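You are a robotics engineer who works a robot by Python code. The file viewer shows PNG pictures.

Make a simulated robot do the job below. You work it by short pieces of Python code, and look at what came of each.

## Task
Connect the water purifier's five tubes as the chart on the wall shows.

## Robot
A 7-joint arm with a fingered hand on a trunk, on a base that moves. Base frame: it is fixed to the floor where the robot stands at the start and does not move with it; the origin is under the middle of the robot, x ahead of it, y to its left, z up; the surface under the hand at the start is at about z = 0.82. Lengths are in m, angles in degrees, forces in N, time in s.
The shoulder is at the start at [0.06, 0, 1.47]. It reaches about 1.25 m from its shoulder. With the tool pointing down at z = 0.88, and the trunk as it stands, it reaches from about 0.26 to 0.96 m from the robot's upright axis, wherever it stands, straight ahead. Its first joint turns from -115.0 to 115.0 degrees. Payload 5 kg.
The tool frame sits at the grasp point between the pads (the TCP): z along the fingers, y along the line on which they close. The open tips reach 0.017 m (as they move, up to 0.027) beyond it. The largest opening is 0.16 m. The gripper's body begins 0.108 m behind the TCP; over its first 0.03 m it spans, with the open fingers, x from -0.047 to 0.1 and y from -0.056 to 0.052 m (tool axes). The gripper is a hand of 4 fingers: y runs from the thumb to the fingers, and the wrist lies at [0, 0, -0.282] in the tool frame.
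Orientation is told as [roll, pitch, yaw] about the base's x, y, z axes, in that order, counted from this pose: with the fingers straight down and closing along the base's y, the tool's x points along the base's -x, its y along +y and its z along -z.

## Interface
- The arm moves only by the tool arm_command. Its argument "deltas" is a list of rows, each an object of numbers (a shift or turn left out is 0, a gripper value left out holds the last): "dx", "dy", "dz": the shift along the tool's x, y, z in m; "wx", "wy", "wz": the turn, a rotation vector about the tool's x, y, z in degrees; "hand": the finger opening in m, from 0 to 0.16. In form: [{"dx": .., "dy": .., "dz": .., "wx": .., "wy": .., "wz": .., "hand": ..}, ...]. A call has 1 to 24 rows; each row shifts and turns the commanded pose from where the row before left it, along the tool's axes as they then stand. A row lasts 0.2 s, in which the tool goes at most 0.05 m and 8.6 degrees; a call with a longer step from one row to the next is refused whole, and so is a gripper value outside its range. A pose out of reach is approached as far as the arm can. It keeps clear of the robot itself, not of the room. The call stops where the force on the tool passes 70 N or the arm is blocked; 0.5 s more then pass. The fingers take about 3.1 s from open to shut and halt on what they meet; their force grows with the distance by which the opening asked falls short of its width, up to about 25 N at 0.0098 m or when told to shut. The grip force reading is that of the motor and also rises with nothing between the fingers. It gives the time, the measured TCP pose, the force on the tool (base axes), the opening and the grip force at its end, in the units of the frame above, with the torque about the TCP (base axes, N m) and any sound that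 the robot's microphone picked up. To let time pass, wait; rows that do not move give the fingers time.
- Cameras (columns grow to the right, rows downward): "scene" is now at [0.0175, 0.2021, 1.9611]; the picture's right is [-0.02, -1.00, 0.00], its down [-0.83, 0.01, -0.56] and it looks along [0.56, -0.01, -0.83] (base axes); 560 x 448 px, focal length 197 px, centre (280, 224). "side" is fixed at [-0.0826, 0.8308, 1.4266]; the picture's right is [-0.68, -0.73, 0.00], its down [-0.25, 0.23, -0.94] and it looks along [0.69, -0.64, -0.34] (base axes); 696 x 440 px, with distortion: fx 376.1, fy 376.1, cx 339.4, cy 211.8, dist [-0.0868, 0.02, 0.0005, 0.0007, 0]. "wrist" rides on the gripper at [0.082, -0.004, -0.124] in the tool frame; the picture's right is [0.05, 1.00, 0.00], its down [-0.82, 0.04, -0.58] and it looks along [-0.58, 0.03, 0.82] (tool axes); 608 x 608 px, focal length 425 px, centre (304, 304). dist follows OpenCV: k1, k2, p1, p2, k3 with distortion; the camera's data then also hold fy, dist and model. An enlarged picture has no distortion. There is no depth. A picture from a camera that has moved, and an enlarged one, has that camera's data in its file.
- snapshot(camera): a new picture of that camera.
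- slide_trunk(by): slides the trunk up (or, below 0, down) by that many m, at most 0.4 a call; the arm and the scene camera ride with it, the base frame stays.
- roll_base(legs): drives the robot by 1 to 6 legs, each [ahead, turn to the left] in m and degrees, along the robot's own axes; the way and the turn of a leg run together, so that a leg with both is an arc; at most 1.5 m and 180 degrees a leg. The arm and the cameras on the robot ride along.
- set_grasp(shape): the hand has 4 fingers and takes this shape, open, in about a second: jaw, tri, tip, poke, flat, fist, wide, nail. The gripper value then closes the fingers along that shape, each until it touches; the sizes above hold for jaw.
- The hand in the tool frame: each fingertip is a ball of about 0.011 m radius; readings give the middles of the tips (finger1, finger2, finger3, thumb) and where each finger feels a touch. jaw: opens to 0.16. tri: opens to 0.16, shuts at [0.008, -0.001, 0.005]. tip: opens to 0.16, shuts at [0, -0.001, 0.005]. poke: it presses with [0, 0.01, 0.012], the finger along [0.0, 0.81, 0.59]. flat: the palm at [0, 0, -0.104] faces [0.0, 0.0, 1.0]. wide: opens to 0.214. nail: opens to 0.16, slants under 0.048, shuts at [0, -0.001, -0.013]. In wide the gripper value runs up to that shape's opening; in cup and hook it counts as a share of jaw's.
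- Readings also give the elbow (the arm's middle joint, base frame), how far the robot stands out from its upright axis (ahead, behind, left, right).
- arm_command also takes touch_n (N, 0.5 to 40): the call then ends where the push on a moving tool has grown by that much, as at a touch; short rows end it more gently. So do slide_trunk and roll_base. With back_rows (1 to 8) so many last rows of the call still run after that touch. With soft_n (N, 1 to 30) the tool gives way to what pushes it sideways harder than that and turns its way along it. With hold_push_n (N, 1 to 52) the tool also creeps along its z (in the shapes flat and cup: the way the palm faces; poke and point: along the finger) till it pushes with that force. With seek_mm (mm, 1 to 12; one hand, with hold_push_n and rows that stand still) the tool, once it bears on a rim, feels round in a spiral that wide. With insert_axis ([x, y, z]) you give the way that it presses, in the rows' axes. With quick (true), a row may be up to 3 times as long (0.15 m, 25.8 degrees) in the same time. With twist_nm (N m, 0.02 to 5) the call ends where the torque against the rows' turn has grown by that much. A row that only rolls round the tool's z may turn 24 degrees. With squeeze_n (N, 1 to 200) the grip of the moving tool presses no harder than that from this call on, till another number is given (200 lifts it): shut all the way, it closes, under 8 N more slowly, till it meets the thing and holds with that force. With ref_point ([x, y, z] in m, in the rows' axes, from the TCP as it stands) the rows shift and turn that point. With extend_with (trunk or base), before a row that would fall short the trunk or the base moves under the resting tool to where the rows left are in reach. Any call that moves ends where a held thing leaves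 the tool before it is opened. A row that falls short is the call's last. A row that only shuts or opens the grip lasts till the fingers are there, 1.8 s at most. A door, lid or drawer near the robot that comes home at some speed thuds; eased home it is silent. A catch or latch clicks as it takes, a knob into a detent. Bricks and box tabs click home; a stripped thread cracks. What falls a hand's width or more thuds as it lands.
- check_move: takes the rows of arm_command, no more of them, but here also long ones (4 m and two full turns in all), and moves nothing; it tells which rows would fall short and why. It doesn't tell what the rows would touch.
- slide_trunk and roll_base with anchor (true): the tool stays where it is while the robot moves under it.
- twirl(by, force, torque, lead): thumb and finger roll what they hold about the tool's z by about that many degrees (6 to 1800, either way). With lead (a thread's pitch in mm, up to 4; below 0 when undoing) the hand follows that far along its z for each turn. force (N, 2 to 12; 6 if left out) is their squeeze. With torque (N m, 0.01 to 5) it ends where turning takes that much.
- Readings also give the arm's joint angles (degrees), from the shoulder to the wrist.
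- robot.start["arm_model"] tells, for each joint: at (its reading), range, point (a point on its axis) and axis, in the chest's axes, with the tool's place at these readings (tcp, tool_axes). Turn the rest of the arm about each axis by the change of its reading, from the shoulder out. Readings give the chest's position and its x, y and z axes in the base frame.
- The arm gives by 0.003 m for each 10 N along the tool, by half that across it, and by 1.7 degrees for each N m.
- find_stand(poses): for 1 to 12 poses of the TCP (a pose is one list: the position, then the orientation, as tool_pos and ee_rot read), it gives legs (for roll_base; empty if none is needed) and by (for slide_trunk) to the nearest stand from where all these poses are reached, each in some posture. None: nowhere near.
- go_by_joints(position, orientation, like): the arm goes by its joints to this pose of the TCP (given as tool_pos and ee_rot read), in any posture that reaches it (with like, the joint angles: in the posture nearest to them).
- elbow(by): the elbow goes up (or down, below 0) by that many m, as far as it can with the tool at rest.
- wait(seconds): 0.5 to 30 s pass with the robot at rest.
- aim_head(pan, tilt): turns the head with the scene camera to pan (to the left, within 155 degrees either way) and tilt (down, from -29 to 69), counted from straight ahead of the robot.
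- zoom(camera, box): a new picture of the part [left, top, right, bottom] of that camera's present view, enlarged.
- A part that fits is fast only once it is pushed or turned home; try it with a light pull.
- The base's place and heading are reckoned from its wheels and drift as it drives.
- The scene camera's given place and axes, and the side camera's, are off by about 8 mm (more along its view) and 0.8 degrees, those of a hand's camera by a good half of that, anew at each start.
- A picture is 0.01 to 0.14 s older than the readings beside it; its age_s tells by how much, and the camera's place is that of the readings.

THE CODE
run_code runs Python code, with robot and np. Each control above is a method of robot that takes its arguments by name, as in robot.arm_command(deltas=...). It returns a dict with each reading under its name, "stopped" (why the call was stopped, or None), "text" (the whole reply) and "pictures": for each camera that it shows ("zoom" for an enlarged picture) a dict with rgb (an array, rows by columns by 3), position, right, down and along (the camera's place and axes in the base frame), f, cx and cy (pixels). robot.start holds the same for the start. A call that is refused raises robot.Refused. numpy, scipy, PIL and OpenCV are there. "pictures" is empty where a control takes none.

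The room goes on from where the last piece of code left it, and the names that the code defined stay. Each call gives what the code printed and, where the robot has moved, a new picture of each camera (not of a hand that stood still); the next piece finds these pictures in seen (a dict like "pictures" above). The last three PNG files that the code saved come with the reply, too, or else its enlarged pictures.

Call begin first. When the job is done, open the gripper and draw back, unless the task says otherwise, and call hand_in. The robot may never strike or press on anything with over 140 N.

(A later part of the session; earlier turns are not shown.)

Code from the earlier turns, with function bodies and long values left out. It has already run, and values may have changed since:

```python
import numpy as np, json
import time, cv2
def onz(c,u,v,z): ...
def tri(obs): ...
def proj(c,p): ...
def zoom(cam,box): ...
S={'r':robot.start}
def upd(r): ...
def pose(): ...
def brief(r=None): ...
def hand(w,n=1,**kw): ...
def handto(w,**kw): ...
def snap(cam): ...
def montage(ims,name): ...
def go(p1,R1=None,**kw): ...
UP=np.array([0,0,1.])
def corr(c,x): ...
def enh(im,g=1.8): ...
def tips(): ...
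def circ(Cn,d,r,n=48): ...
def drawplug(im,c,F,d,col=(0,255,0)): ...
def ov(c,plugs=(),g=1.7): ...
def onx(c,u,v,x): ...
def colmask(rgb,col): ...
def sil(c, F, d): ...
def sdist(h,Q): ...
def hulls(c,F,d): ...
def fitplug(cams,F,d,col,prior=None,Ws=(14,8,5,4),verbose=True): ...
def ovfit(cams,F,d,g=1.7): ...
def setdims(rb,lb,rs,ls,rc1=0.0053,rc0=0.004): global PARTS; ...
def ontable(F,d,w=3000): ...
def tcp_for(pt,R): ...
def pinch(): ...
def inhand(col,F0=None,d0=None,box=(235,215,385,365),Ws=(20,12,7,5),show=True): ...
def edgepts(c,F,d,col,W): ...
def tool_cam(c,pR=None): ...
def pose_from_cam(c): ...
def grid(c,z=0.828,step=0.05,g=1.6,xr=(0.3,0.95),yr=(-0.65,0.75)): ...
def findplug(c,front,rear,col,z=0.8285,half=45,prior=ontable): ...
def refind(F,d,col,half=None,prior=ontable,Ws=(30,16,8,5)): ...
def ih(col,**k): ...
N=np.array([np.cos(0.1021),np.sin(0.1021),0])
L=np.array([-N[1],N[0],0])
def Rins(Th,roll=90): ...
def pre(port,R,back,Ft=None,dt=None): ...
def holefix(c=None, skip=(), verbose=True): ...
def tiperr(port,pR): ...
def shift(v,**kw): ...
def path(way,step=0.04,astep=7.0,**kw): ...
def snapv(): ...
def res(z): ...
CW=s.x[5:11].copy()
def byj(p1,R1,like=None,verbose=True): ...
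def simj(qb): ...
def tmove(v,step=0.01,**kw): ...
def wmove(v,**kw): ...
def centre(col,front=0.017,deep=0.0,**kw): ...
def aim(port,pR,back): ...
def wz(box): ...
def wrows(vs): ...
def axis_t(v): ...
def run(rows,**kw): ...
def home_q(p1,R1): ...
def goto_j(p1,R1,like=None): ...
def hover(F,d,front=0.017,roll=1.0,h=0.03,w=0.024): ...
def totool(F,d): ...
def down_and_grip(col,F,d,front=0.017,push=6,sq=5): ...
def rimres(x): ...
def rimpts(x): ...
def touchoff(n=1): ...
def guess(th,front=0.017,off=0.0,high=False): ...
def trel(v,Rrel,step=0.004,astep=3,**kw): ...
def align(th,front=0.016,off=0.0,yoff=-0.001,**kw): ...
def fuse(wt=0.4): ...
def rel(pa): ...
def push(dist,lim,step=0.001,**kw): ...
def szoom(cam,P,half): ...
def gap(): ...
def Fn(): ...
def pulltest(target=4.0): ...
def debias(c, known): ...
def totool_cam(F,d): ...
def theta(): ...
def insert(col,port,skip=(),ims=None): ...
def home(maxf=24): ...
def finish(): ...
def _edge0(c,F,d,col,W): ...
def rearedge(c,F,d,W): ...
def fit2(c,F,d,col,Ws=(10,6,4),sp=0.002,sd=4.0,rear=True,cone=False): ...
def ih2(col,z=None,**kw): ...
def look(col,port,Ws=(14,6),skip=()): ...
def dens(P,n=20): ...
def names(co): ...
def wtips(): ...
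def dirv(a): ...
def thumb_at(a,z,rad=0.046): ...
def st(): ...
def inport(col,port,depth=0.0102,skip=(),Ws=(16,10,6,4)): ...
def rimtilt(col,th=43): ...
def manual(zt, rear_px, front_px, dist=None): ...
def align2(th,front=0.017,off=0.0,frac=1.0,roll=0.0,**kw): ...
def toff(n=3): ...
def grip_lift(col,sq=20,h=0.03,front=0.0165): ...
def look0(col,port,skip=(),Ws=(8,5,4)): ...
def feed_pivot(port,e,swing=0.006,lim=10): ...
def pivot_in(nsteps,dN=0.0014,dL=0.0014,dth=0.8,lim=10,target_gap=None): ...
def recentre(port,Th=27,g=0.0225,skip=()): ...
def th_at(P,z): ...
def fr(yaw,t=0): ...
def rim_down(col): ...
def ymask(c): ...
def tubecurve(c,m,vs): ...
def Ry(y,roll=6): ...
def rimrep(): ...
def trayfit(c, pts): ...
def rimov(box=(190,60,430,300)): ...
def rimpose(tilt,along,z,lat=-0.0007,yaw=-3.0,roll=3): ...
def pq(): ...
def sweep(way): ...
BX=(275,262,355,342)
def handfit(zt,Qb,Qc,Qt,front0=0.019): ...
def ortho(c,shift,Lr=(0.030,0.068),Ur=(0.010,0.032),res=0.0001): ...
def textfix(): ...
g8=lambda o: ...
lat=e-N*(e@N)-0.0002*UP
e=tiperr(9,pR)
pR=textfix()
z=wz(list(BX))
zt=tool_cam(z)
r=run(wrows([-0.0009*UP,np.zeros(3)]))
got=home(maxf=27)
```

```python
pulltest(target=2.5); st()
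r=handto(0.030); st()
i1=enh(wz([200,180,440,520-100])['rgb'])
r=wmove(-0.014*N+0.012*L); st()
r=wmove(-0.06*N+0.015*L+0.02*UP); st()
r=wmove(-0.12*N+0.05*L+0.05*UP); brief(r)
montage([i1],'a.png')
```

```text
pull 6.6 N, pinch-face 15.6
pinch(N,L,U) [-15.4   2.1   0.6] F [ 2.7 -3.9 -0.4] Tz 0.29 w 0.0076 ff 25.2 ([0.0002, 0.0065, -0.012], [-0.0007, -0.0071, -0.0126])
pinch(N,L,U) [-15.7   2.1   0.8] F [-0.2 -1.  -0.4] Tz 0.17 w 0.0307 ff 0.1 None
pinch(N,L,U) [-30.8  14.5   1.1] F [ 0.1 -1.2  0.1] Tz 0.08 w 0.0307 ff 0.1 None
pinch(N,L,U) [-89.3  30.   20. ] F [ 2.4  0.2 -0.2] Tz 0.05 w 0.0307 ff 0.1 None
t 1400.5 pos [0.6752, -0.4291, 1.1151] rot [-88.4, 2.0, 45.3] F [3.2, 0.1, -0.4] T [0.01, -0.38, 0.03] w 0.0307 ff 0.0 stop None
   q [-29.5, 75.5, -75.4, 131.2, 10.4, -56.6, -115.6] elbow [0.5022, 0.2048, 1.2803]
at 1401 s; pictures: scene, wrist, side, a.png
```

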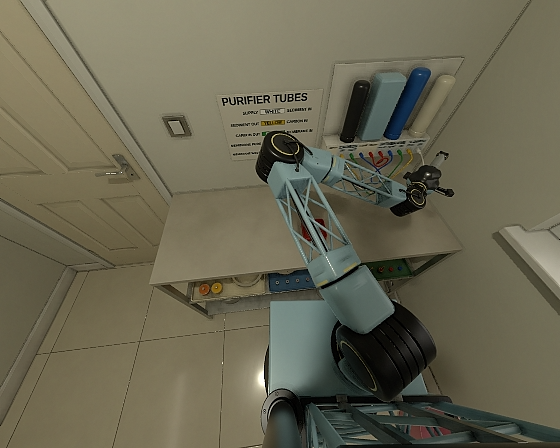

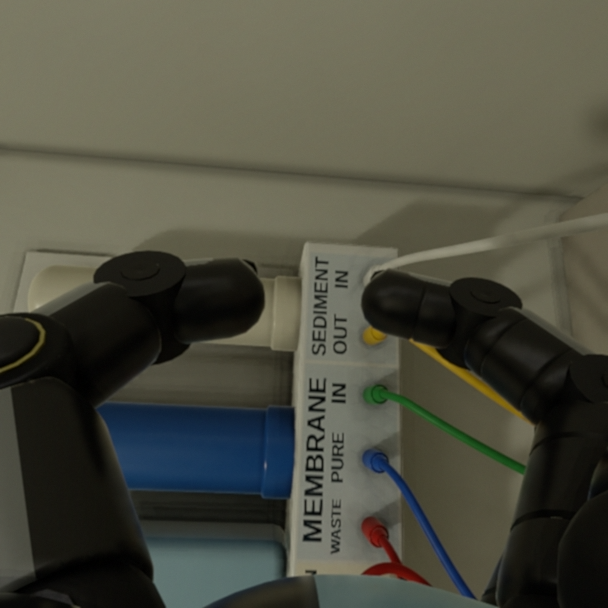

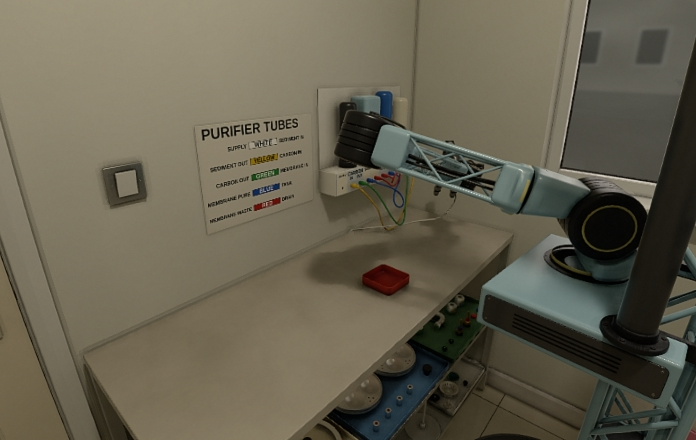

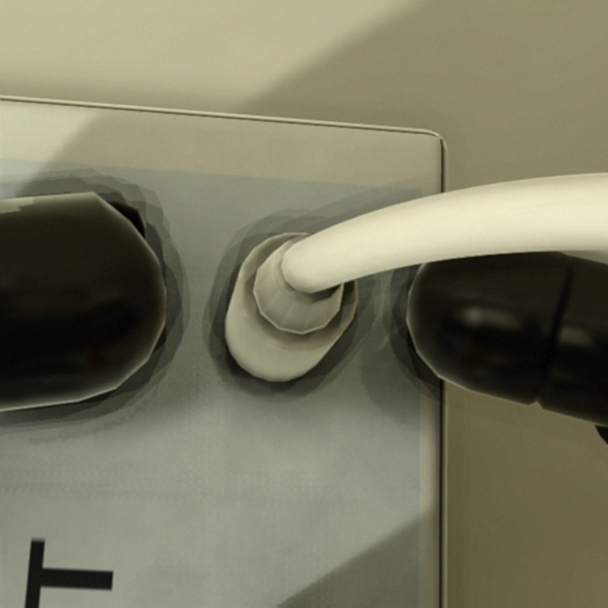

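```python
r=upd(robot.wait(seconds=0.5)); print(r['wrist_force'],r['wrist_torque'],r.get('touch'))
p,R=pose(); ft=np.array(r['fingertips']); print(p+ft@R.T)
z1=zoom('side',[340,150,490,250]); z2=zoom('scene',[370,140,460,230]); z3=wz([400,150,608,450])
montage([enh(z1['rgb']),enh(z2['rgb']),enh(z3['rgb'])],'a.png')
```

```text
[4.1, -0.3, 0.6] [-0.02, -0.35, 0.05] None
[[ 0.6333 -0.4367  0.9858]
 [ 0.665  -0.4211  1.0897]
 [ 0.6819 -0.3996  0.993 ]
 [ 0.6665 -0.4192  1.1437]]
at 1401 s; pictures: scene, wrist, side, a.png
```

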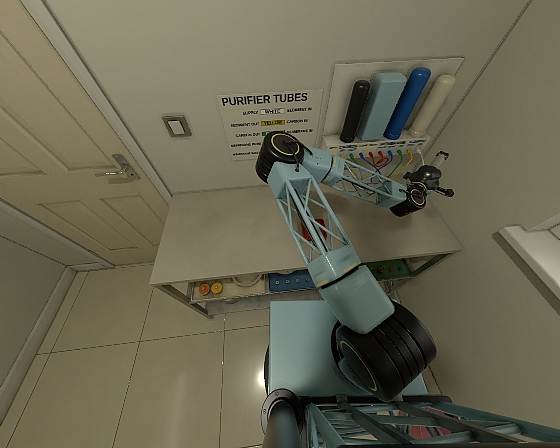

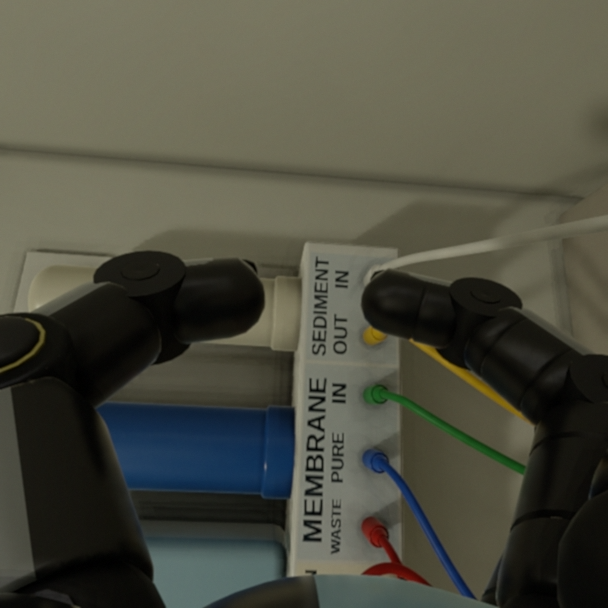

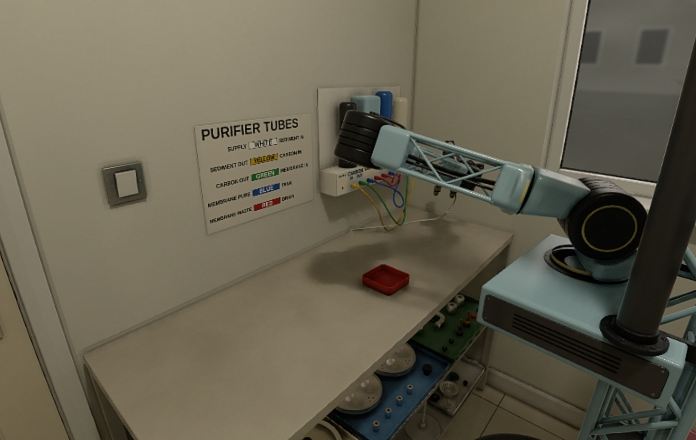

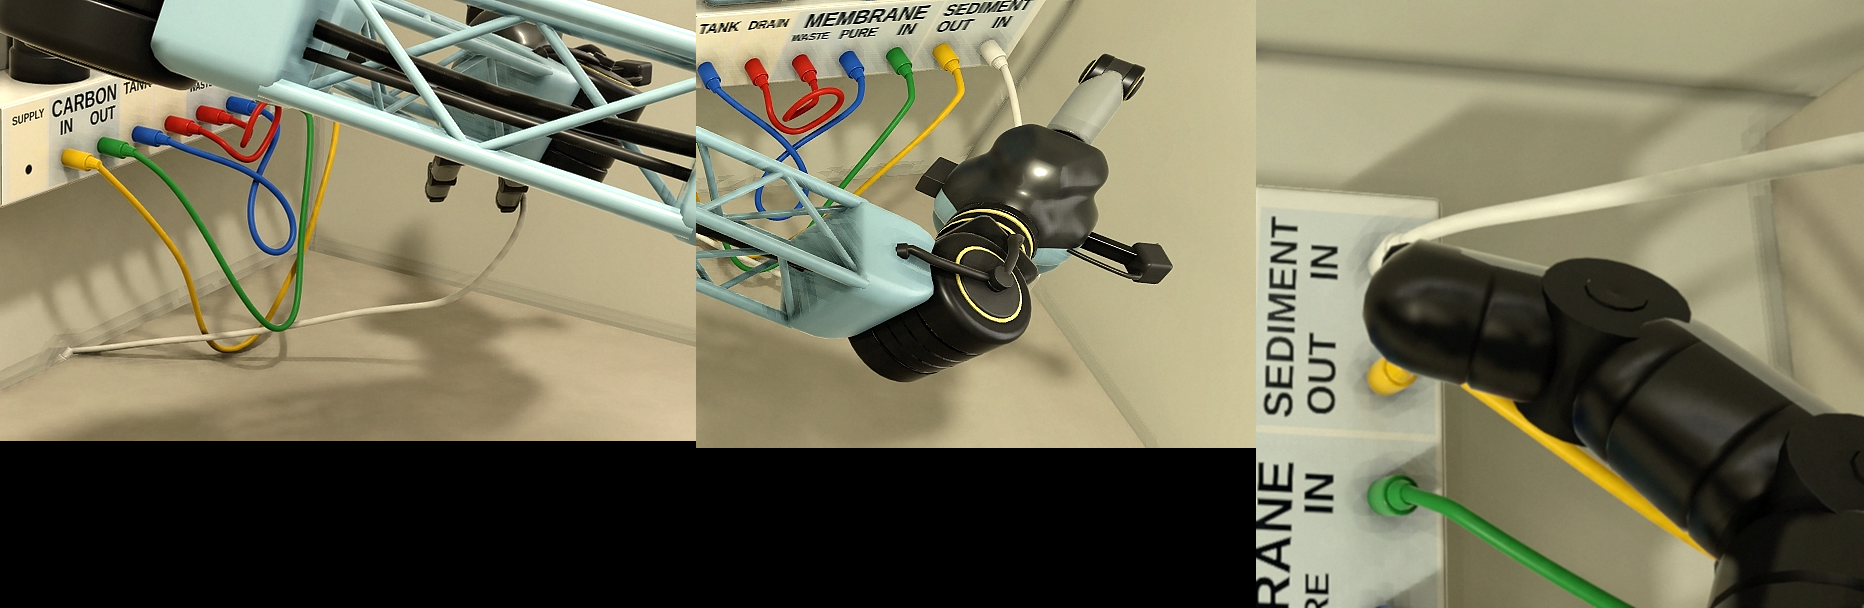

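```python
cw=corr(snap('wrist'),CW)
wc=np.array([(385,267),(410,259),(450,251),(490,244),(530,235),(570,228),(606,222)],float)
wc=np.c_[np.interp(np.linspace(0,6,120),range(7),wc[:,0]),np.interp(np.linspace(0,6,120),range(7),wc[:,1])]
for uv in [(524,200),(520,235),(500,258),(478,283),(452,299)]:
    b=min(((tri([(z1,*uv),(cw,*w)]),w) for w in wc),key=lambda t:t[0][1][0]); print(uv,b[0][0].round(3),b[0][1].round(4),b[1].round())
for P in p+ft@R.T: print(proj(z1,P))
for k in range(3):
    r=upd(robot.wait(seconds=1)); print(r['wrist_force'],r['wrist_torque'],r.get('touch'))
```

```text
(524, 200) [ 0.641 -0.451  1.008] [0.0183 0.0183] [606. 222.]
(520, 235) [ 0.656 -0.462  0.98 ] [0.0304 0.0304] [606. 222.]
(500, 258) [ 0.683 -0.475  0.951] [0.0344 0.0344] [606. 222.]
(478, 283) [ 0.715 -0.49   0.918] [0.0389 0.0389] [606. 222.]
(452, 299) [ 0.751 -0.506  0.888] [0.0389 0.0389] [606. 222.]
[508.2568 212.0771]
[478.5493  94.6675]
[438.4433 200.8552]
[481.8397  33.7111]
[3.0, -0.5, 0.3] [0.0, -0.42, 0.02] None
[3.3, 0.2, 0.5] [-0.01, -0.37, 0.04] None
[2.8, 0.1, 0.4] [0.02, -0.39, 0.08] None
at 1404 s; pictures: scene, wrist, side
```

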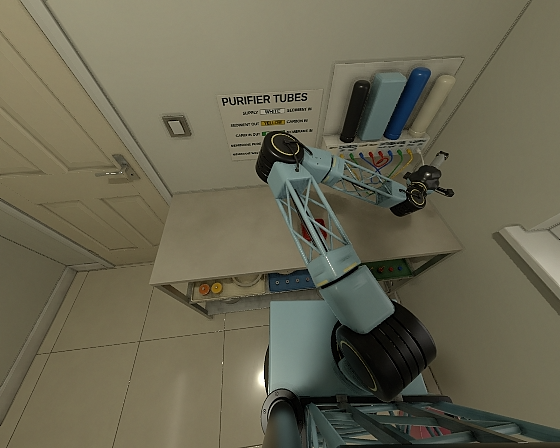

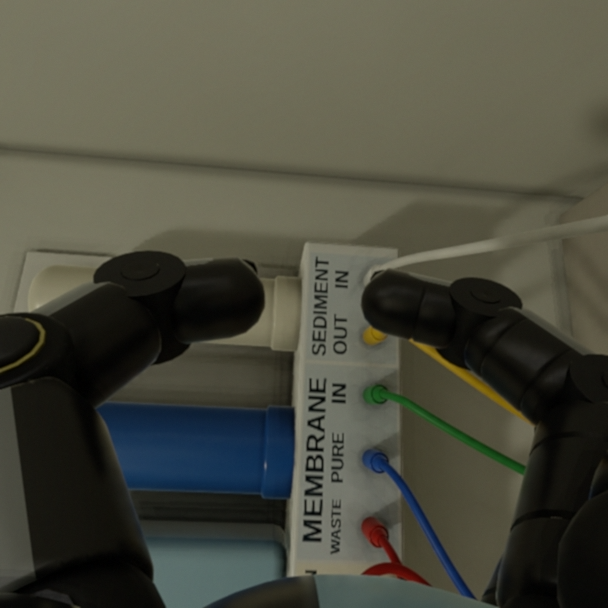

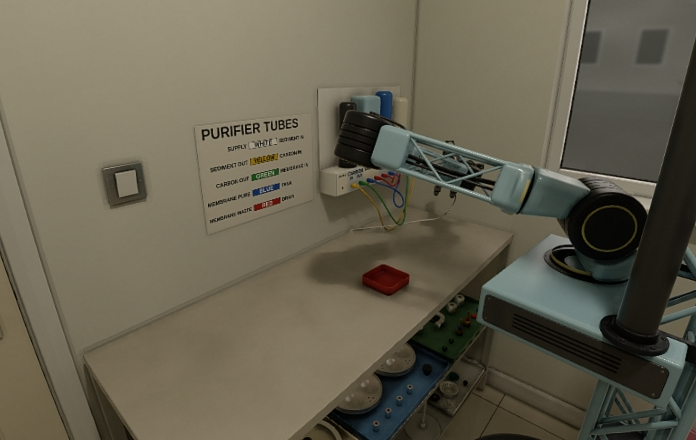

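```python
za=zoom('side',[432,172,472,212])
r=wmove([0.03,-0.005,0.0],step=0.006); r=upd(robot.wait(seconds=0.5)); print(r['wrist_force'],r['wrist_torque'],r.get('touch'))
zb=zoom('side',[425,172,465,212])
r=hand(0.004); print(r['wrist_force'],r['wrist_torque'],r.get('touch'),r['fingertips'])
zc=wz([440,100,608,330])
montage([enh(za['rgb']),enh(zb['rgb']),enh(zc['rgb'])],'a.png')
```

```text
[1.2, 0.2, -0.3] [-0.01, 0.05, 0.01] None
[0.7, -0.1, 0.3] [-0.03, -0.02, -0.03] None [[0.0299, 0.1225, -0.0117], [-0.0003, 0.012, -0.0125], [-0.0303, 0.1238, -0.0136], [-0.0005, -0.0163, -0.014]]
at 1408 s; pictures: scene, wrist, side, a.png
```

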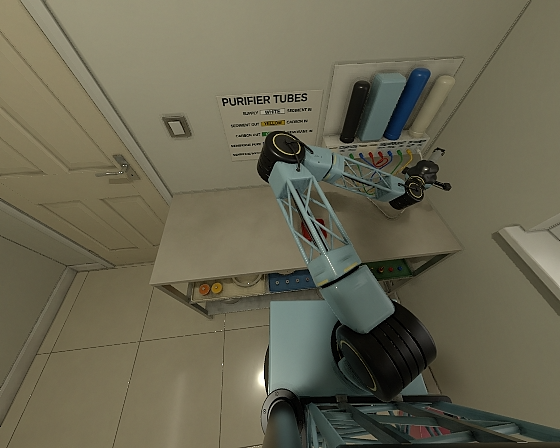

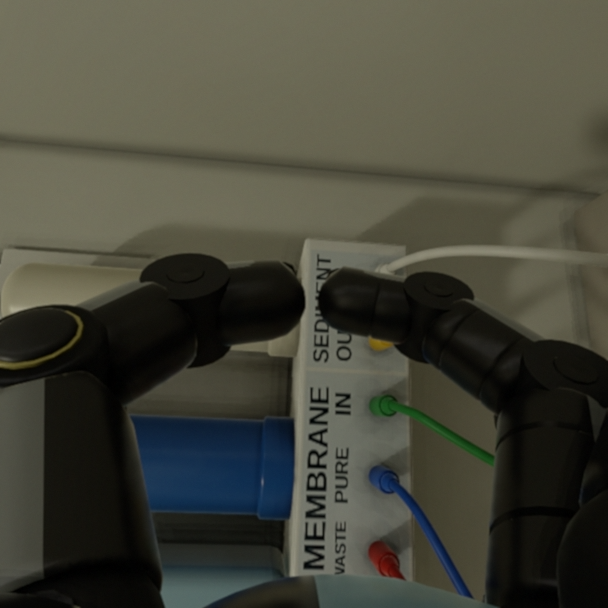

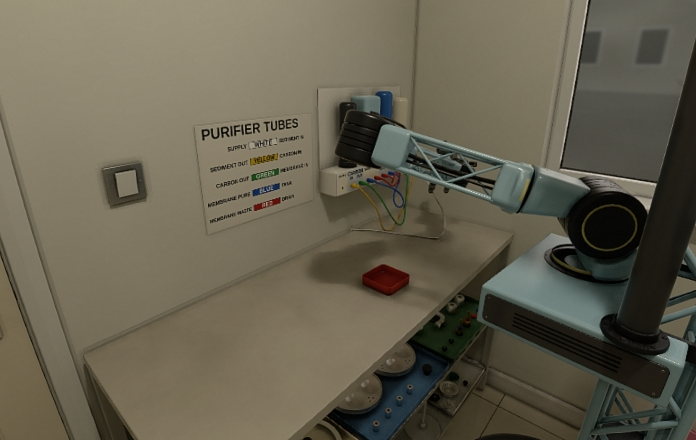

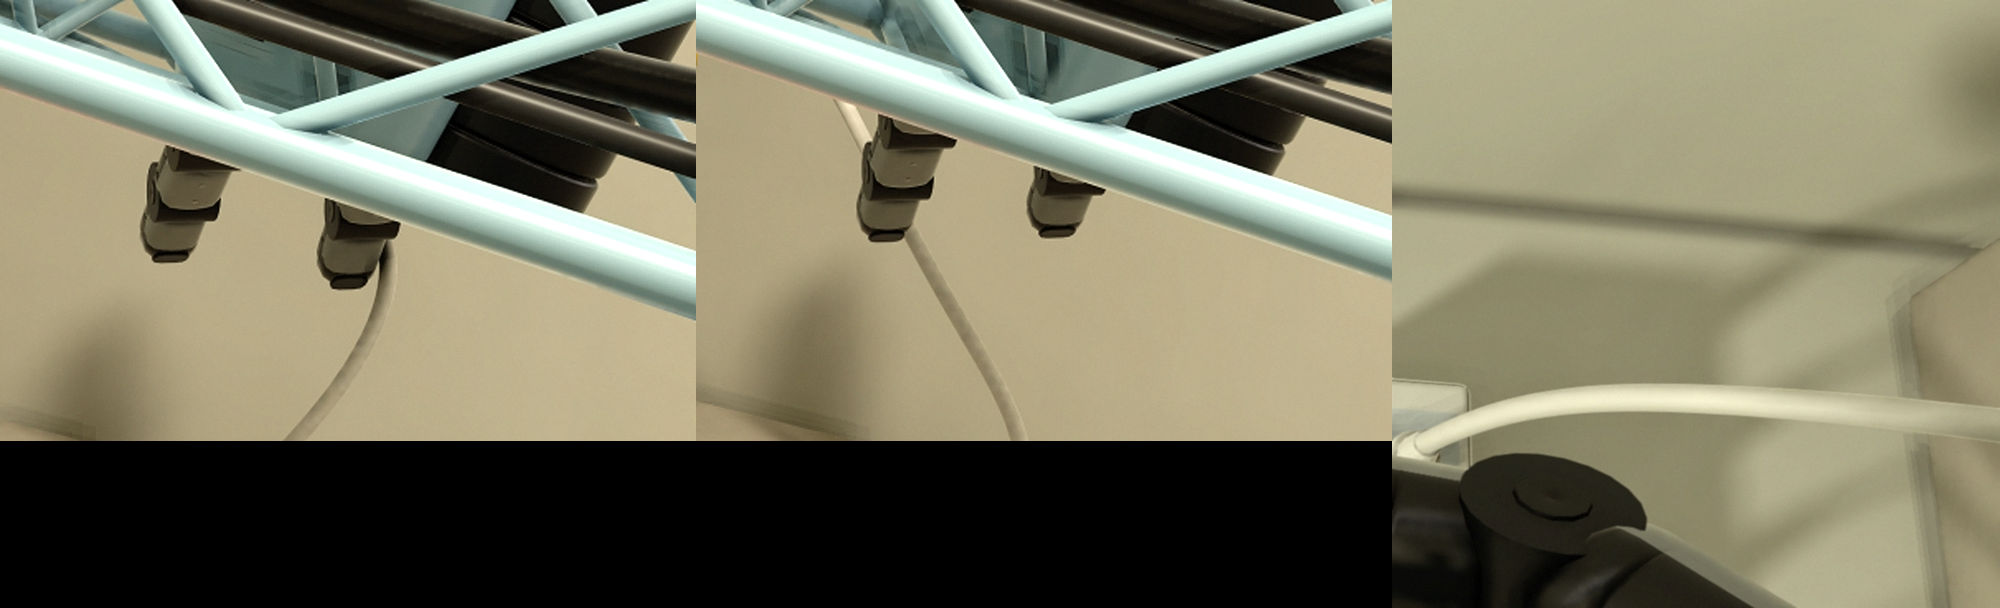

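```python
r=handto(0.022)
r=wmove(0.03*L+0.08*UP-0.01*N); r=wmove(-0.06*N+0.06*L+0.04*UP); brief(r)
R1=fr(10,0); p1=np.array([0.60,-0.05,1.18]); q,e=home_q(p1,R1); print(q.round(0),e); simj(q)
```

```text
t 1414.1 pos [0.6239, -0.3523, 1.2334] rot [-88.2, 2.4, 45.3] F [-0.4, 0.1, -0.2] T [0.0, 0.01, -0.03] w 0.0223 ff 0.1 stop None
   q [-45.1, 62.2, -89.8, 141.0, -2.0, -50.1, -118.9] elbow [0.4048, 0.2809, 1.397]
[   5.    9.    0.  111.    0.   60. -105.] 0.0001831823482679079
tcp range [ 0.6    -0.3905  0.9615] [ 0.6307 -0.05    1.2344]
at 1414 s; pictures: scene, wrist, side
```

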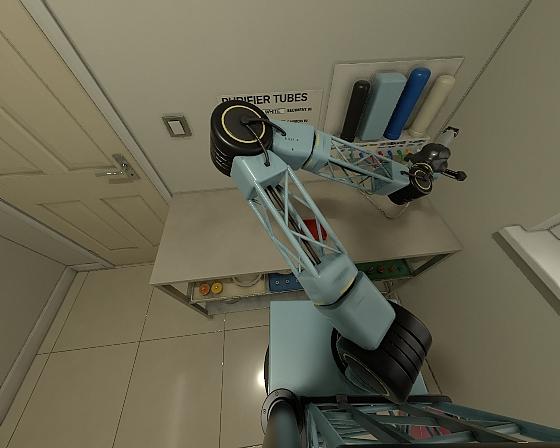

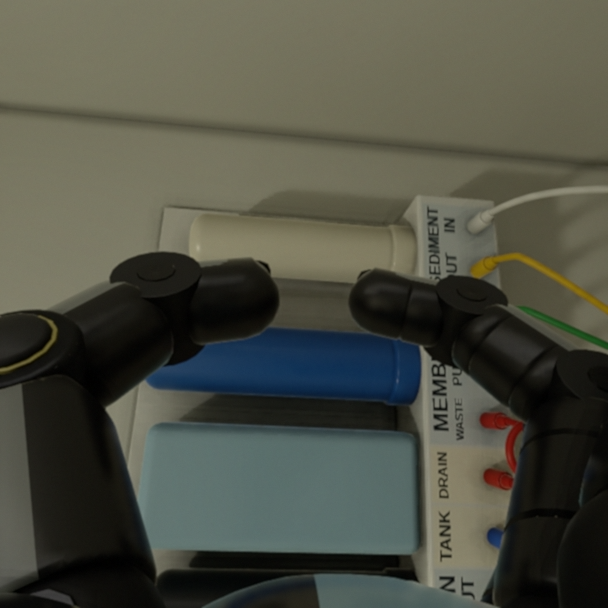

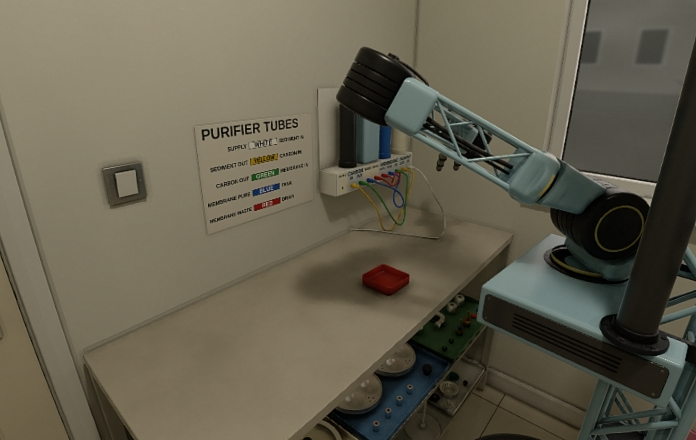

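```python
goto_j(p1,R1)
R1=fr(6,12); r=go([0.68,-0.13,1.0],R1); brief(r)
z1=zoom('side',[325,150,465,250]); montage([enh(z1['rgb'])],'a.png')
```

```text
q [   5.    9.    0.  111.    0.   60. -105.] 0.0
tcp range [ 0.6    -0.3905  0.9615] [ 0.6307 -0.05    1.2344]
t 1420.9 pos [0.5996, -0.0487, 1.1794] rot [0.2, -0.2, 9.8] F [0.6, -0.9, 0.6] T [0.02, -0.02, -0.04] w 0.0223 ff 0.0 stop None
   q [4.4, 8.9, -1.1, 110.9, 0.5, 60.0, -105.6] elbow [0.1776, -0.0108, 1.6543]
t 1422.6 pos [0.6805, -0.1316, 1.0] rot [-0.2, -11.8, 6.2] F [-0.4, 0.5, -0.3] T [-0.01, 0.01, -0.02] w 0.0223 ff 0.1 stop None
   q [13.7, 24.9, 0.1, 115.0, 7.7, 29.2, -116.2] elbow [0.3002, -0.0617, 1.6026]
at 1423 s; pictures: scene, wrist, side, a.png
```

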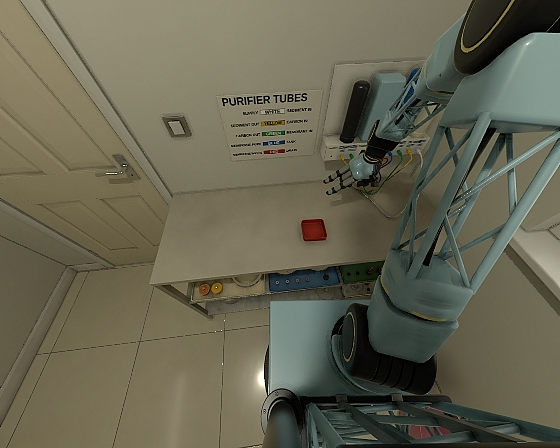

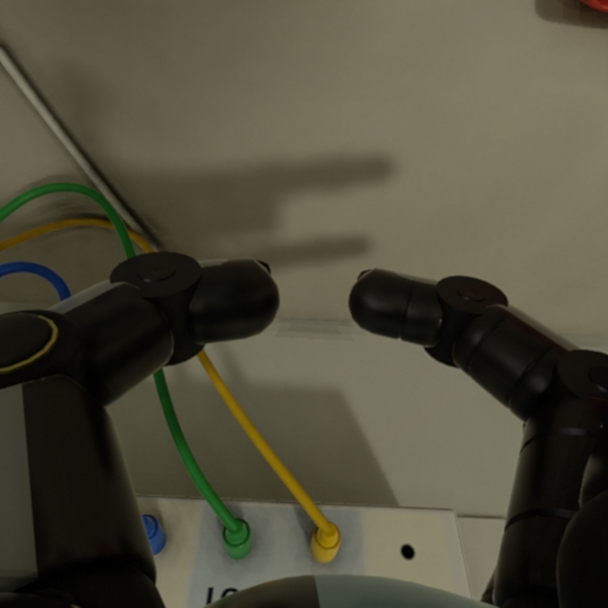

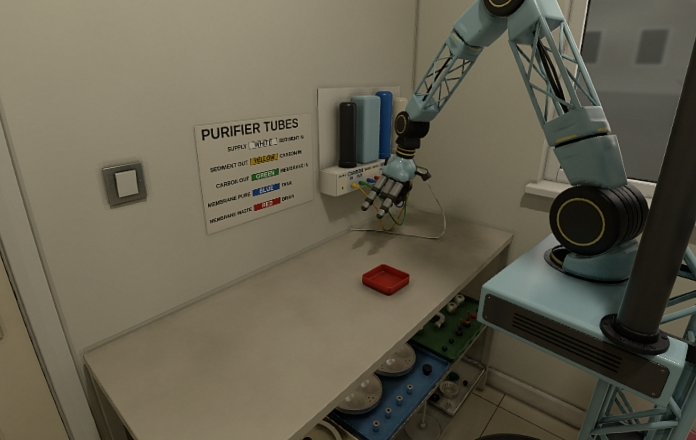

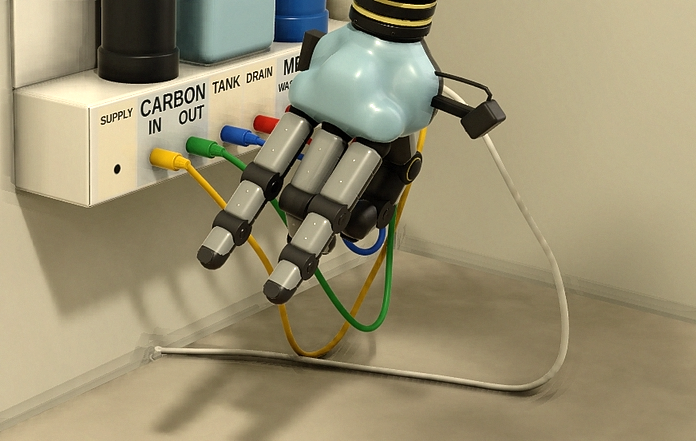

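```python
R1=fr(15,0); r=go([0.66,-0.20,0.99],R1); brief(r); c1=corr(snap('wrist'),CW)
R1=fr(25,0); r=go([0.62,-0.31,0.97],R1); brief(r); c2=corr(snap('wrist'),CW)
montage([enh(c1['rgb']),enh(c2['rgb'])],'a.png')
```

```text
t 1423.7 pos [0.6593, -0.1998, 0.9908] rot [0.2, -0.2, 14.9] F [-0.2, 0.5, -0.2] T [-0.01, -0.02, -0.01] w 0.0223 ff 0.0 stop None
   q [17.9, 29.7, -0.9, 107.2, 1.1, 43.0, -124.3] elbow [0.3322, -0.0846, 1.5801]
t 1424.8 pos [0.6192, -0.3099, 0.9713] rot [0.0, 0.0, 25.2] F [0.6, -1.0, 0.9] T [-0.05, -0.03, -0.01] w 0.0223 ff 0.1 stop None
   q [30.4, 31.9, 1.7, 106.3, -1.2, 41.8, -143.1] elbow [0.3203, -0.1517, 1.5667]
at 1425 s; pictures: scene, wrist, side, a.png
```

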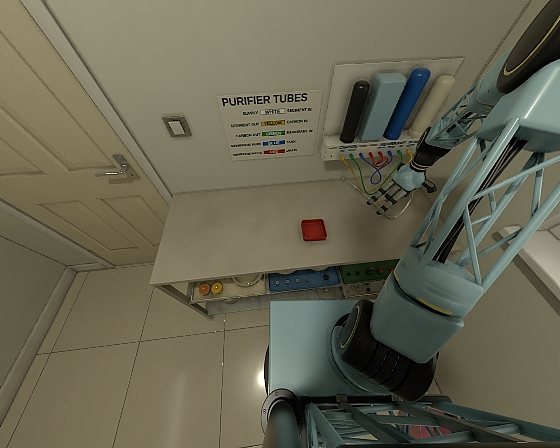

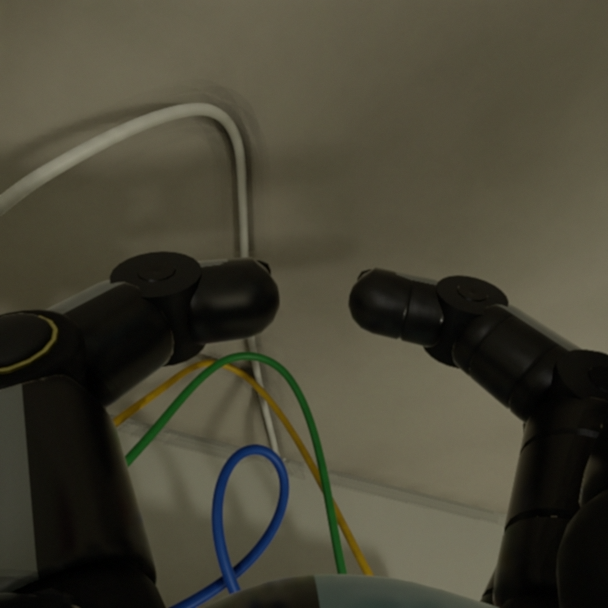

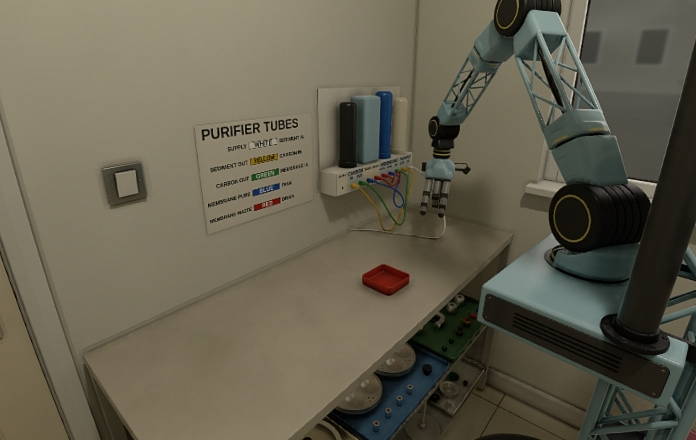

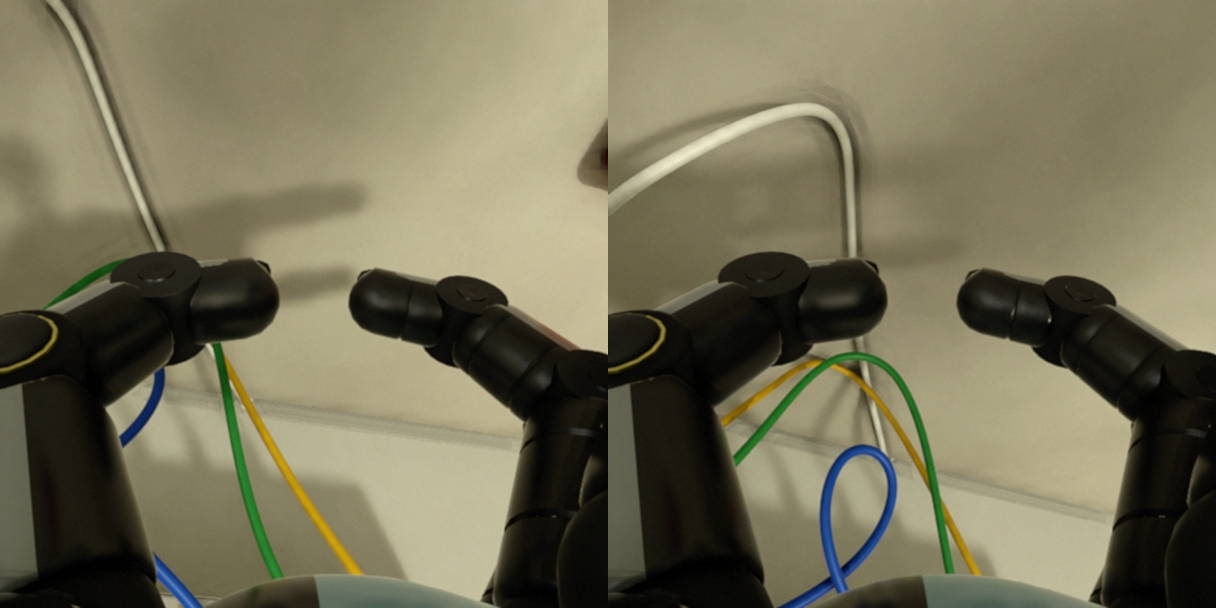

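```python
za=wz([250,425,320,495]); zb=zoom('side',[340,218,370,242]); zc=zoom('scene',[332,168,358,190])
montage([enh(za['rgb']),enh(zb['rgb']),enh(zc['rgb'])],'a.png')
for uv in [(240,165),(243,200),(245,245),(255,360),(268,420),(279,458)]: print(uv,onz(c2,*uv,0.8237).round(3))
```

```text
(240, 165) [ 0.647 -0.347  0.824]
(243, 200) [ 0.668 -0.336  0.824]
(245, 245) [ 0.698 -0.321  0.824]
(255, 360) [ 0.797 -0.268  0.824]
(268, 420) [ 0.864 -0.224  0.824]
(279, 458) [ 0.915 -0.187  0.824]
at 1425 s; pictures: a.png
```

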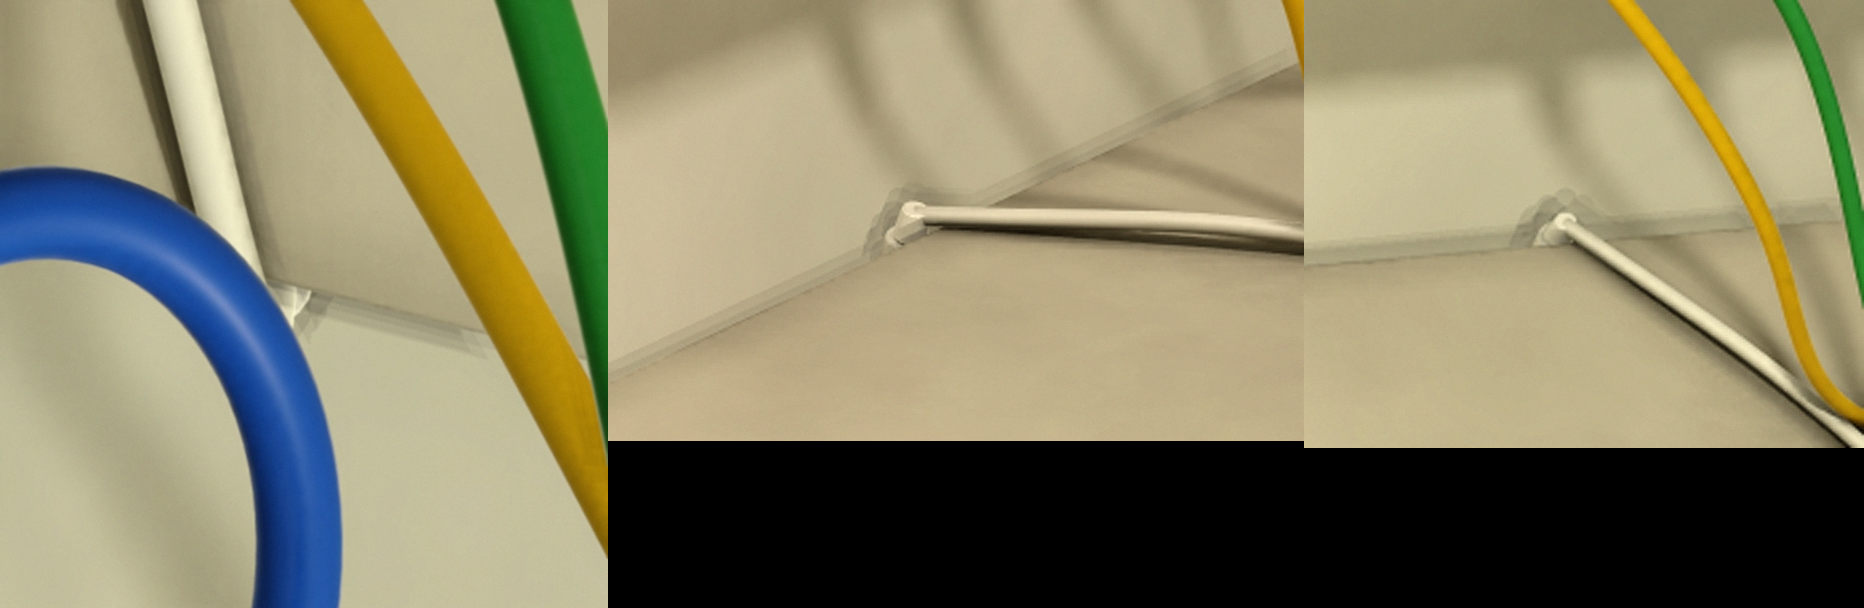

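```python
Pg,res=tri([(zb,915-608,209),(zc,1566-1304,221),(za,292,318)]); print('joint',Pg,res)
gp=np.array([0.690,-0.325,0.832]); Rg=Ry(27,roll=6)
path([(tcp_for(gp+[-0.02,0,0.07],Rg),Rg),(tcp_for(gp+[0,0,0.03],Rg),Rg)])
c=corr(snap('wrist'),CW); im=enh(c['rgb']).copy(); u,v=proj(c,gp*[1,1,0]+[0,0,0.8237]); cv2.circle(im,(int(u),int(v)),3,(255,0,0),-1); montage([im],'a.png')
```

```text
joint [ 0.9137 -0.1872  0.8337] [0.0154 0.0144 0.0066]
at 1426 s; pictures: scene, wrist, side, a.png
```

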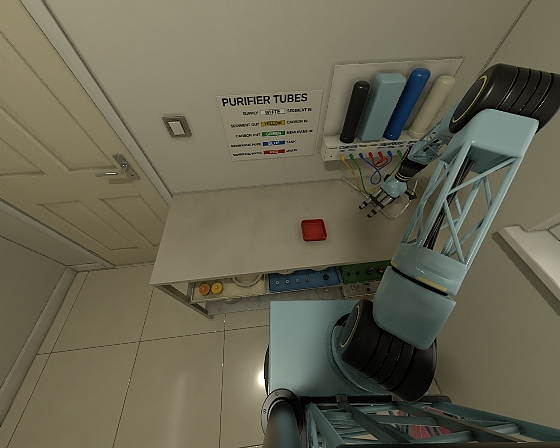

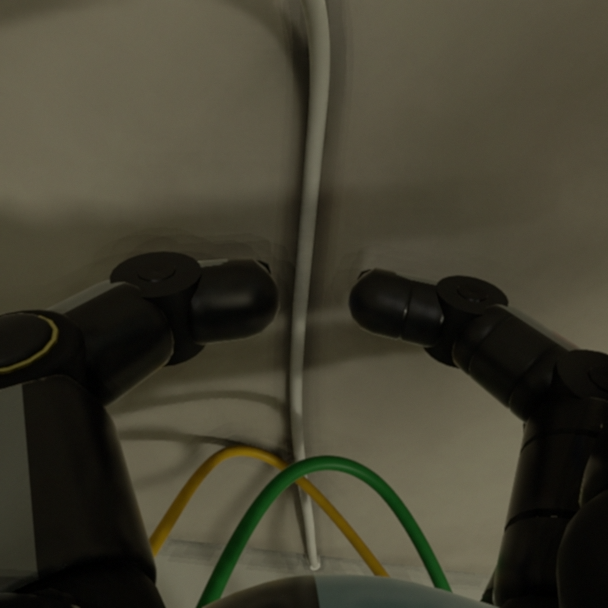

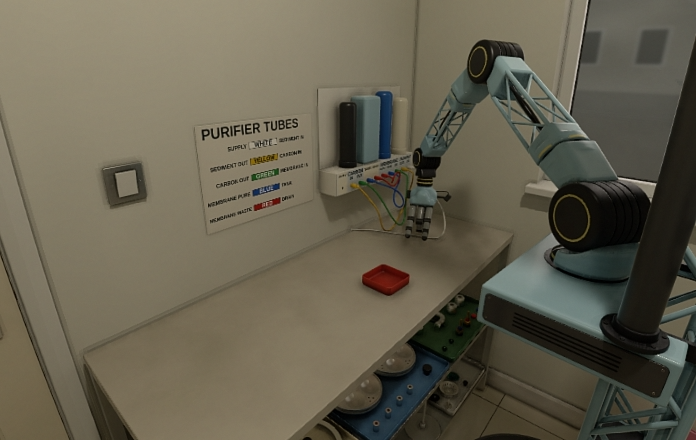

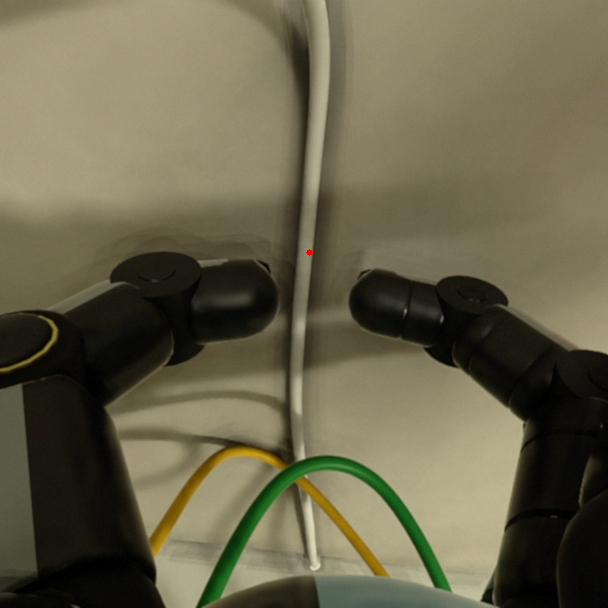

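```python
r=wmove(0.015*dirv(27)+0.002*dirv(-63)+[0,0,-0.018],step=0.006)
r=wmove([0,0,-0.016],step=0.002,touch_n=2.5); tips(); print(pinch())
r=hand(0.0,squeeze_n=12,hold_push_n=3); tips(); print(pinch())
r=wmove([0,0,0.03],step=0.008); tips()
zb=zoom('side',[335,200,415,250]); montage([enh(zb['rgb'])],'a.png')
```

```text
STOPPED stopped in row 8: the force on the tool changed by as much as was asked; the commanded pos
w 0.0226 ff 0.1 F [0.6, 0.8, 0.9] tips [-0.0001, 0.0217, -0.0127] [-0.0001, -0.0238, -0.0137] touch [None, None, None, [0.0004, -0.0249, -0.0016]] stop stopped in row 8: the force on the tool changed by as much as was asked; the commanded pose now lies on the row's line, as far along as the tool got None
[ 0.7067 -0.32    0.8338]
w 0.0002 ff 12.1 F [-0.5, 0.5, 2.9] tips [0.0001, 0.0076, -0.0109] [0.0002, -0.0136, -0.0145] touch [None, None, None, [-0.0003, -0.0137, -0.0014]] stop None None
[ 0.706  -0.3221  0.8331]
w 0.0002 ff 11.7 F [0.7, 0.4, -0.3] tips [-0.0004, 0.007, -0.0112] [-0.0008, -0.0125, -0.0136] touch None stop None None
at 1433 s; pictures: scene, wrist, side, a.png
```

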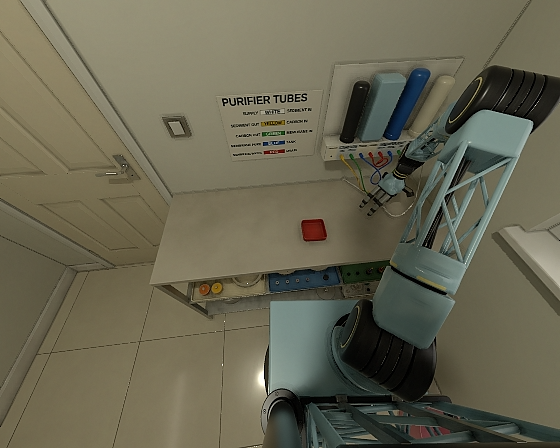

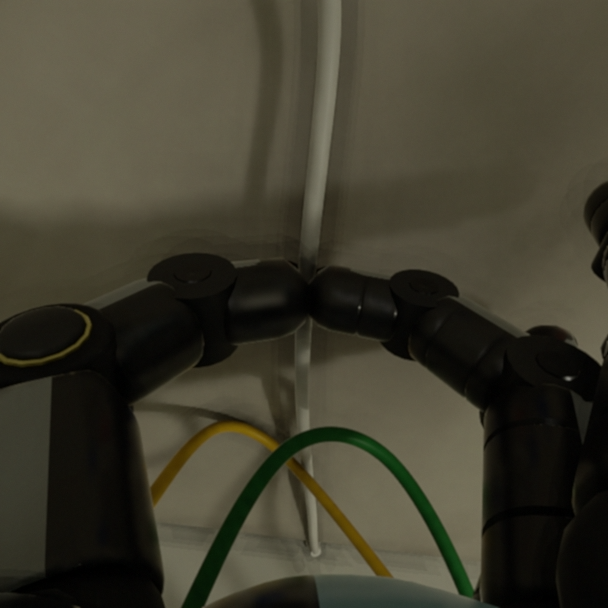

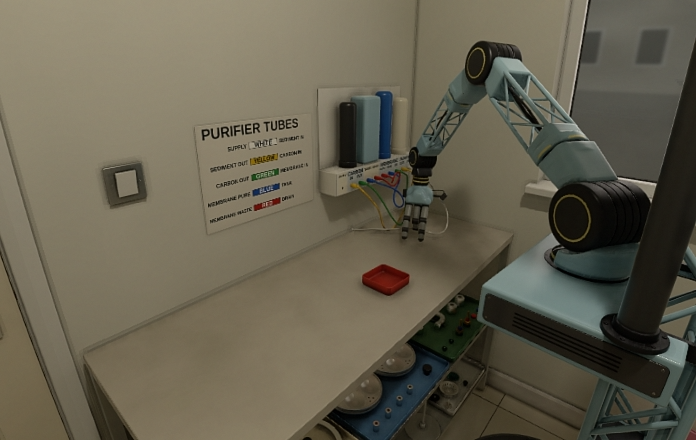

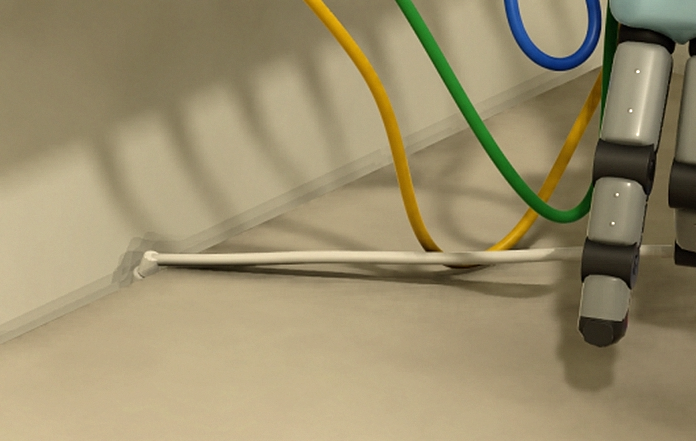

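```python
J=np.array([0.917,-0.186,0.83])
def arc(a,rad,z): return J*[1,1,0]+rad*dirv(a)+[0,0,z]
way=[(tcp_for(arc(a,rad,z),Ry(y)),Ry(y)) for a,rad,z,y in [(200,0.25,0.862,20),(185,0.25,0.862,12),(170,0.25,0.868,4),(155,0.25,0.88,-4)]]
r=path(way,step=0.005,astep=3,touch_n=3); brief(r); print(pinch())
zb=zoom('side',[325,200,405,250]); montage([enh(zb['rgb'])],'a.png')
```

```text
STOPPED stopped in row 18: the force on the tool changed by as much as was asked; the commanded po
t 1442.9 pos [0.6715, -0.1403, 0.8569] rot [6.0, 0.3, 3.7] F [1.1, -2.3, 1.5] T [0.0, 0.04, 0.12] w 0.0002 ff 11.6 stop stopped in row 18: the force on the tool changed by as much as was asked; the commanded pose now lies on the row's line, as far along as the tool got
   q [16.1, 42.0, 1.0, 107.4, 9.0, 33.1, -116.7] elbow [0.414, -0.1, 1.5119]
[ 0.6717 -0.1426  0.8697]
at 1443 s; pictures: scene, wrist, side, a.png
```

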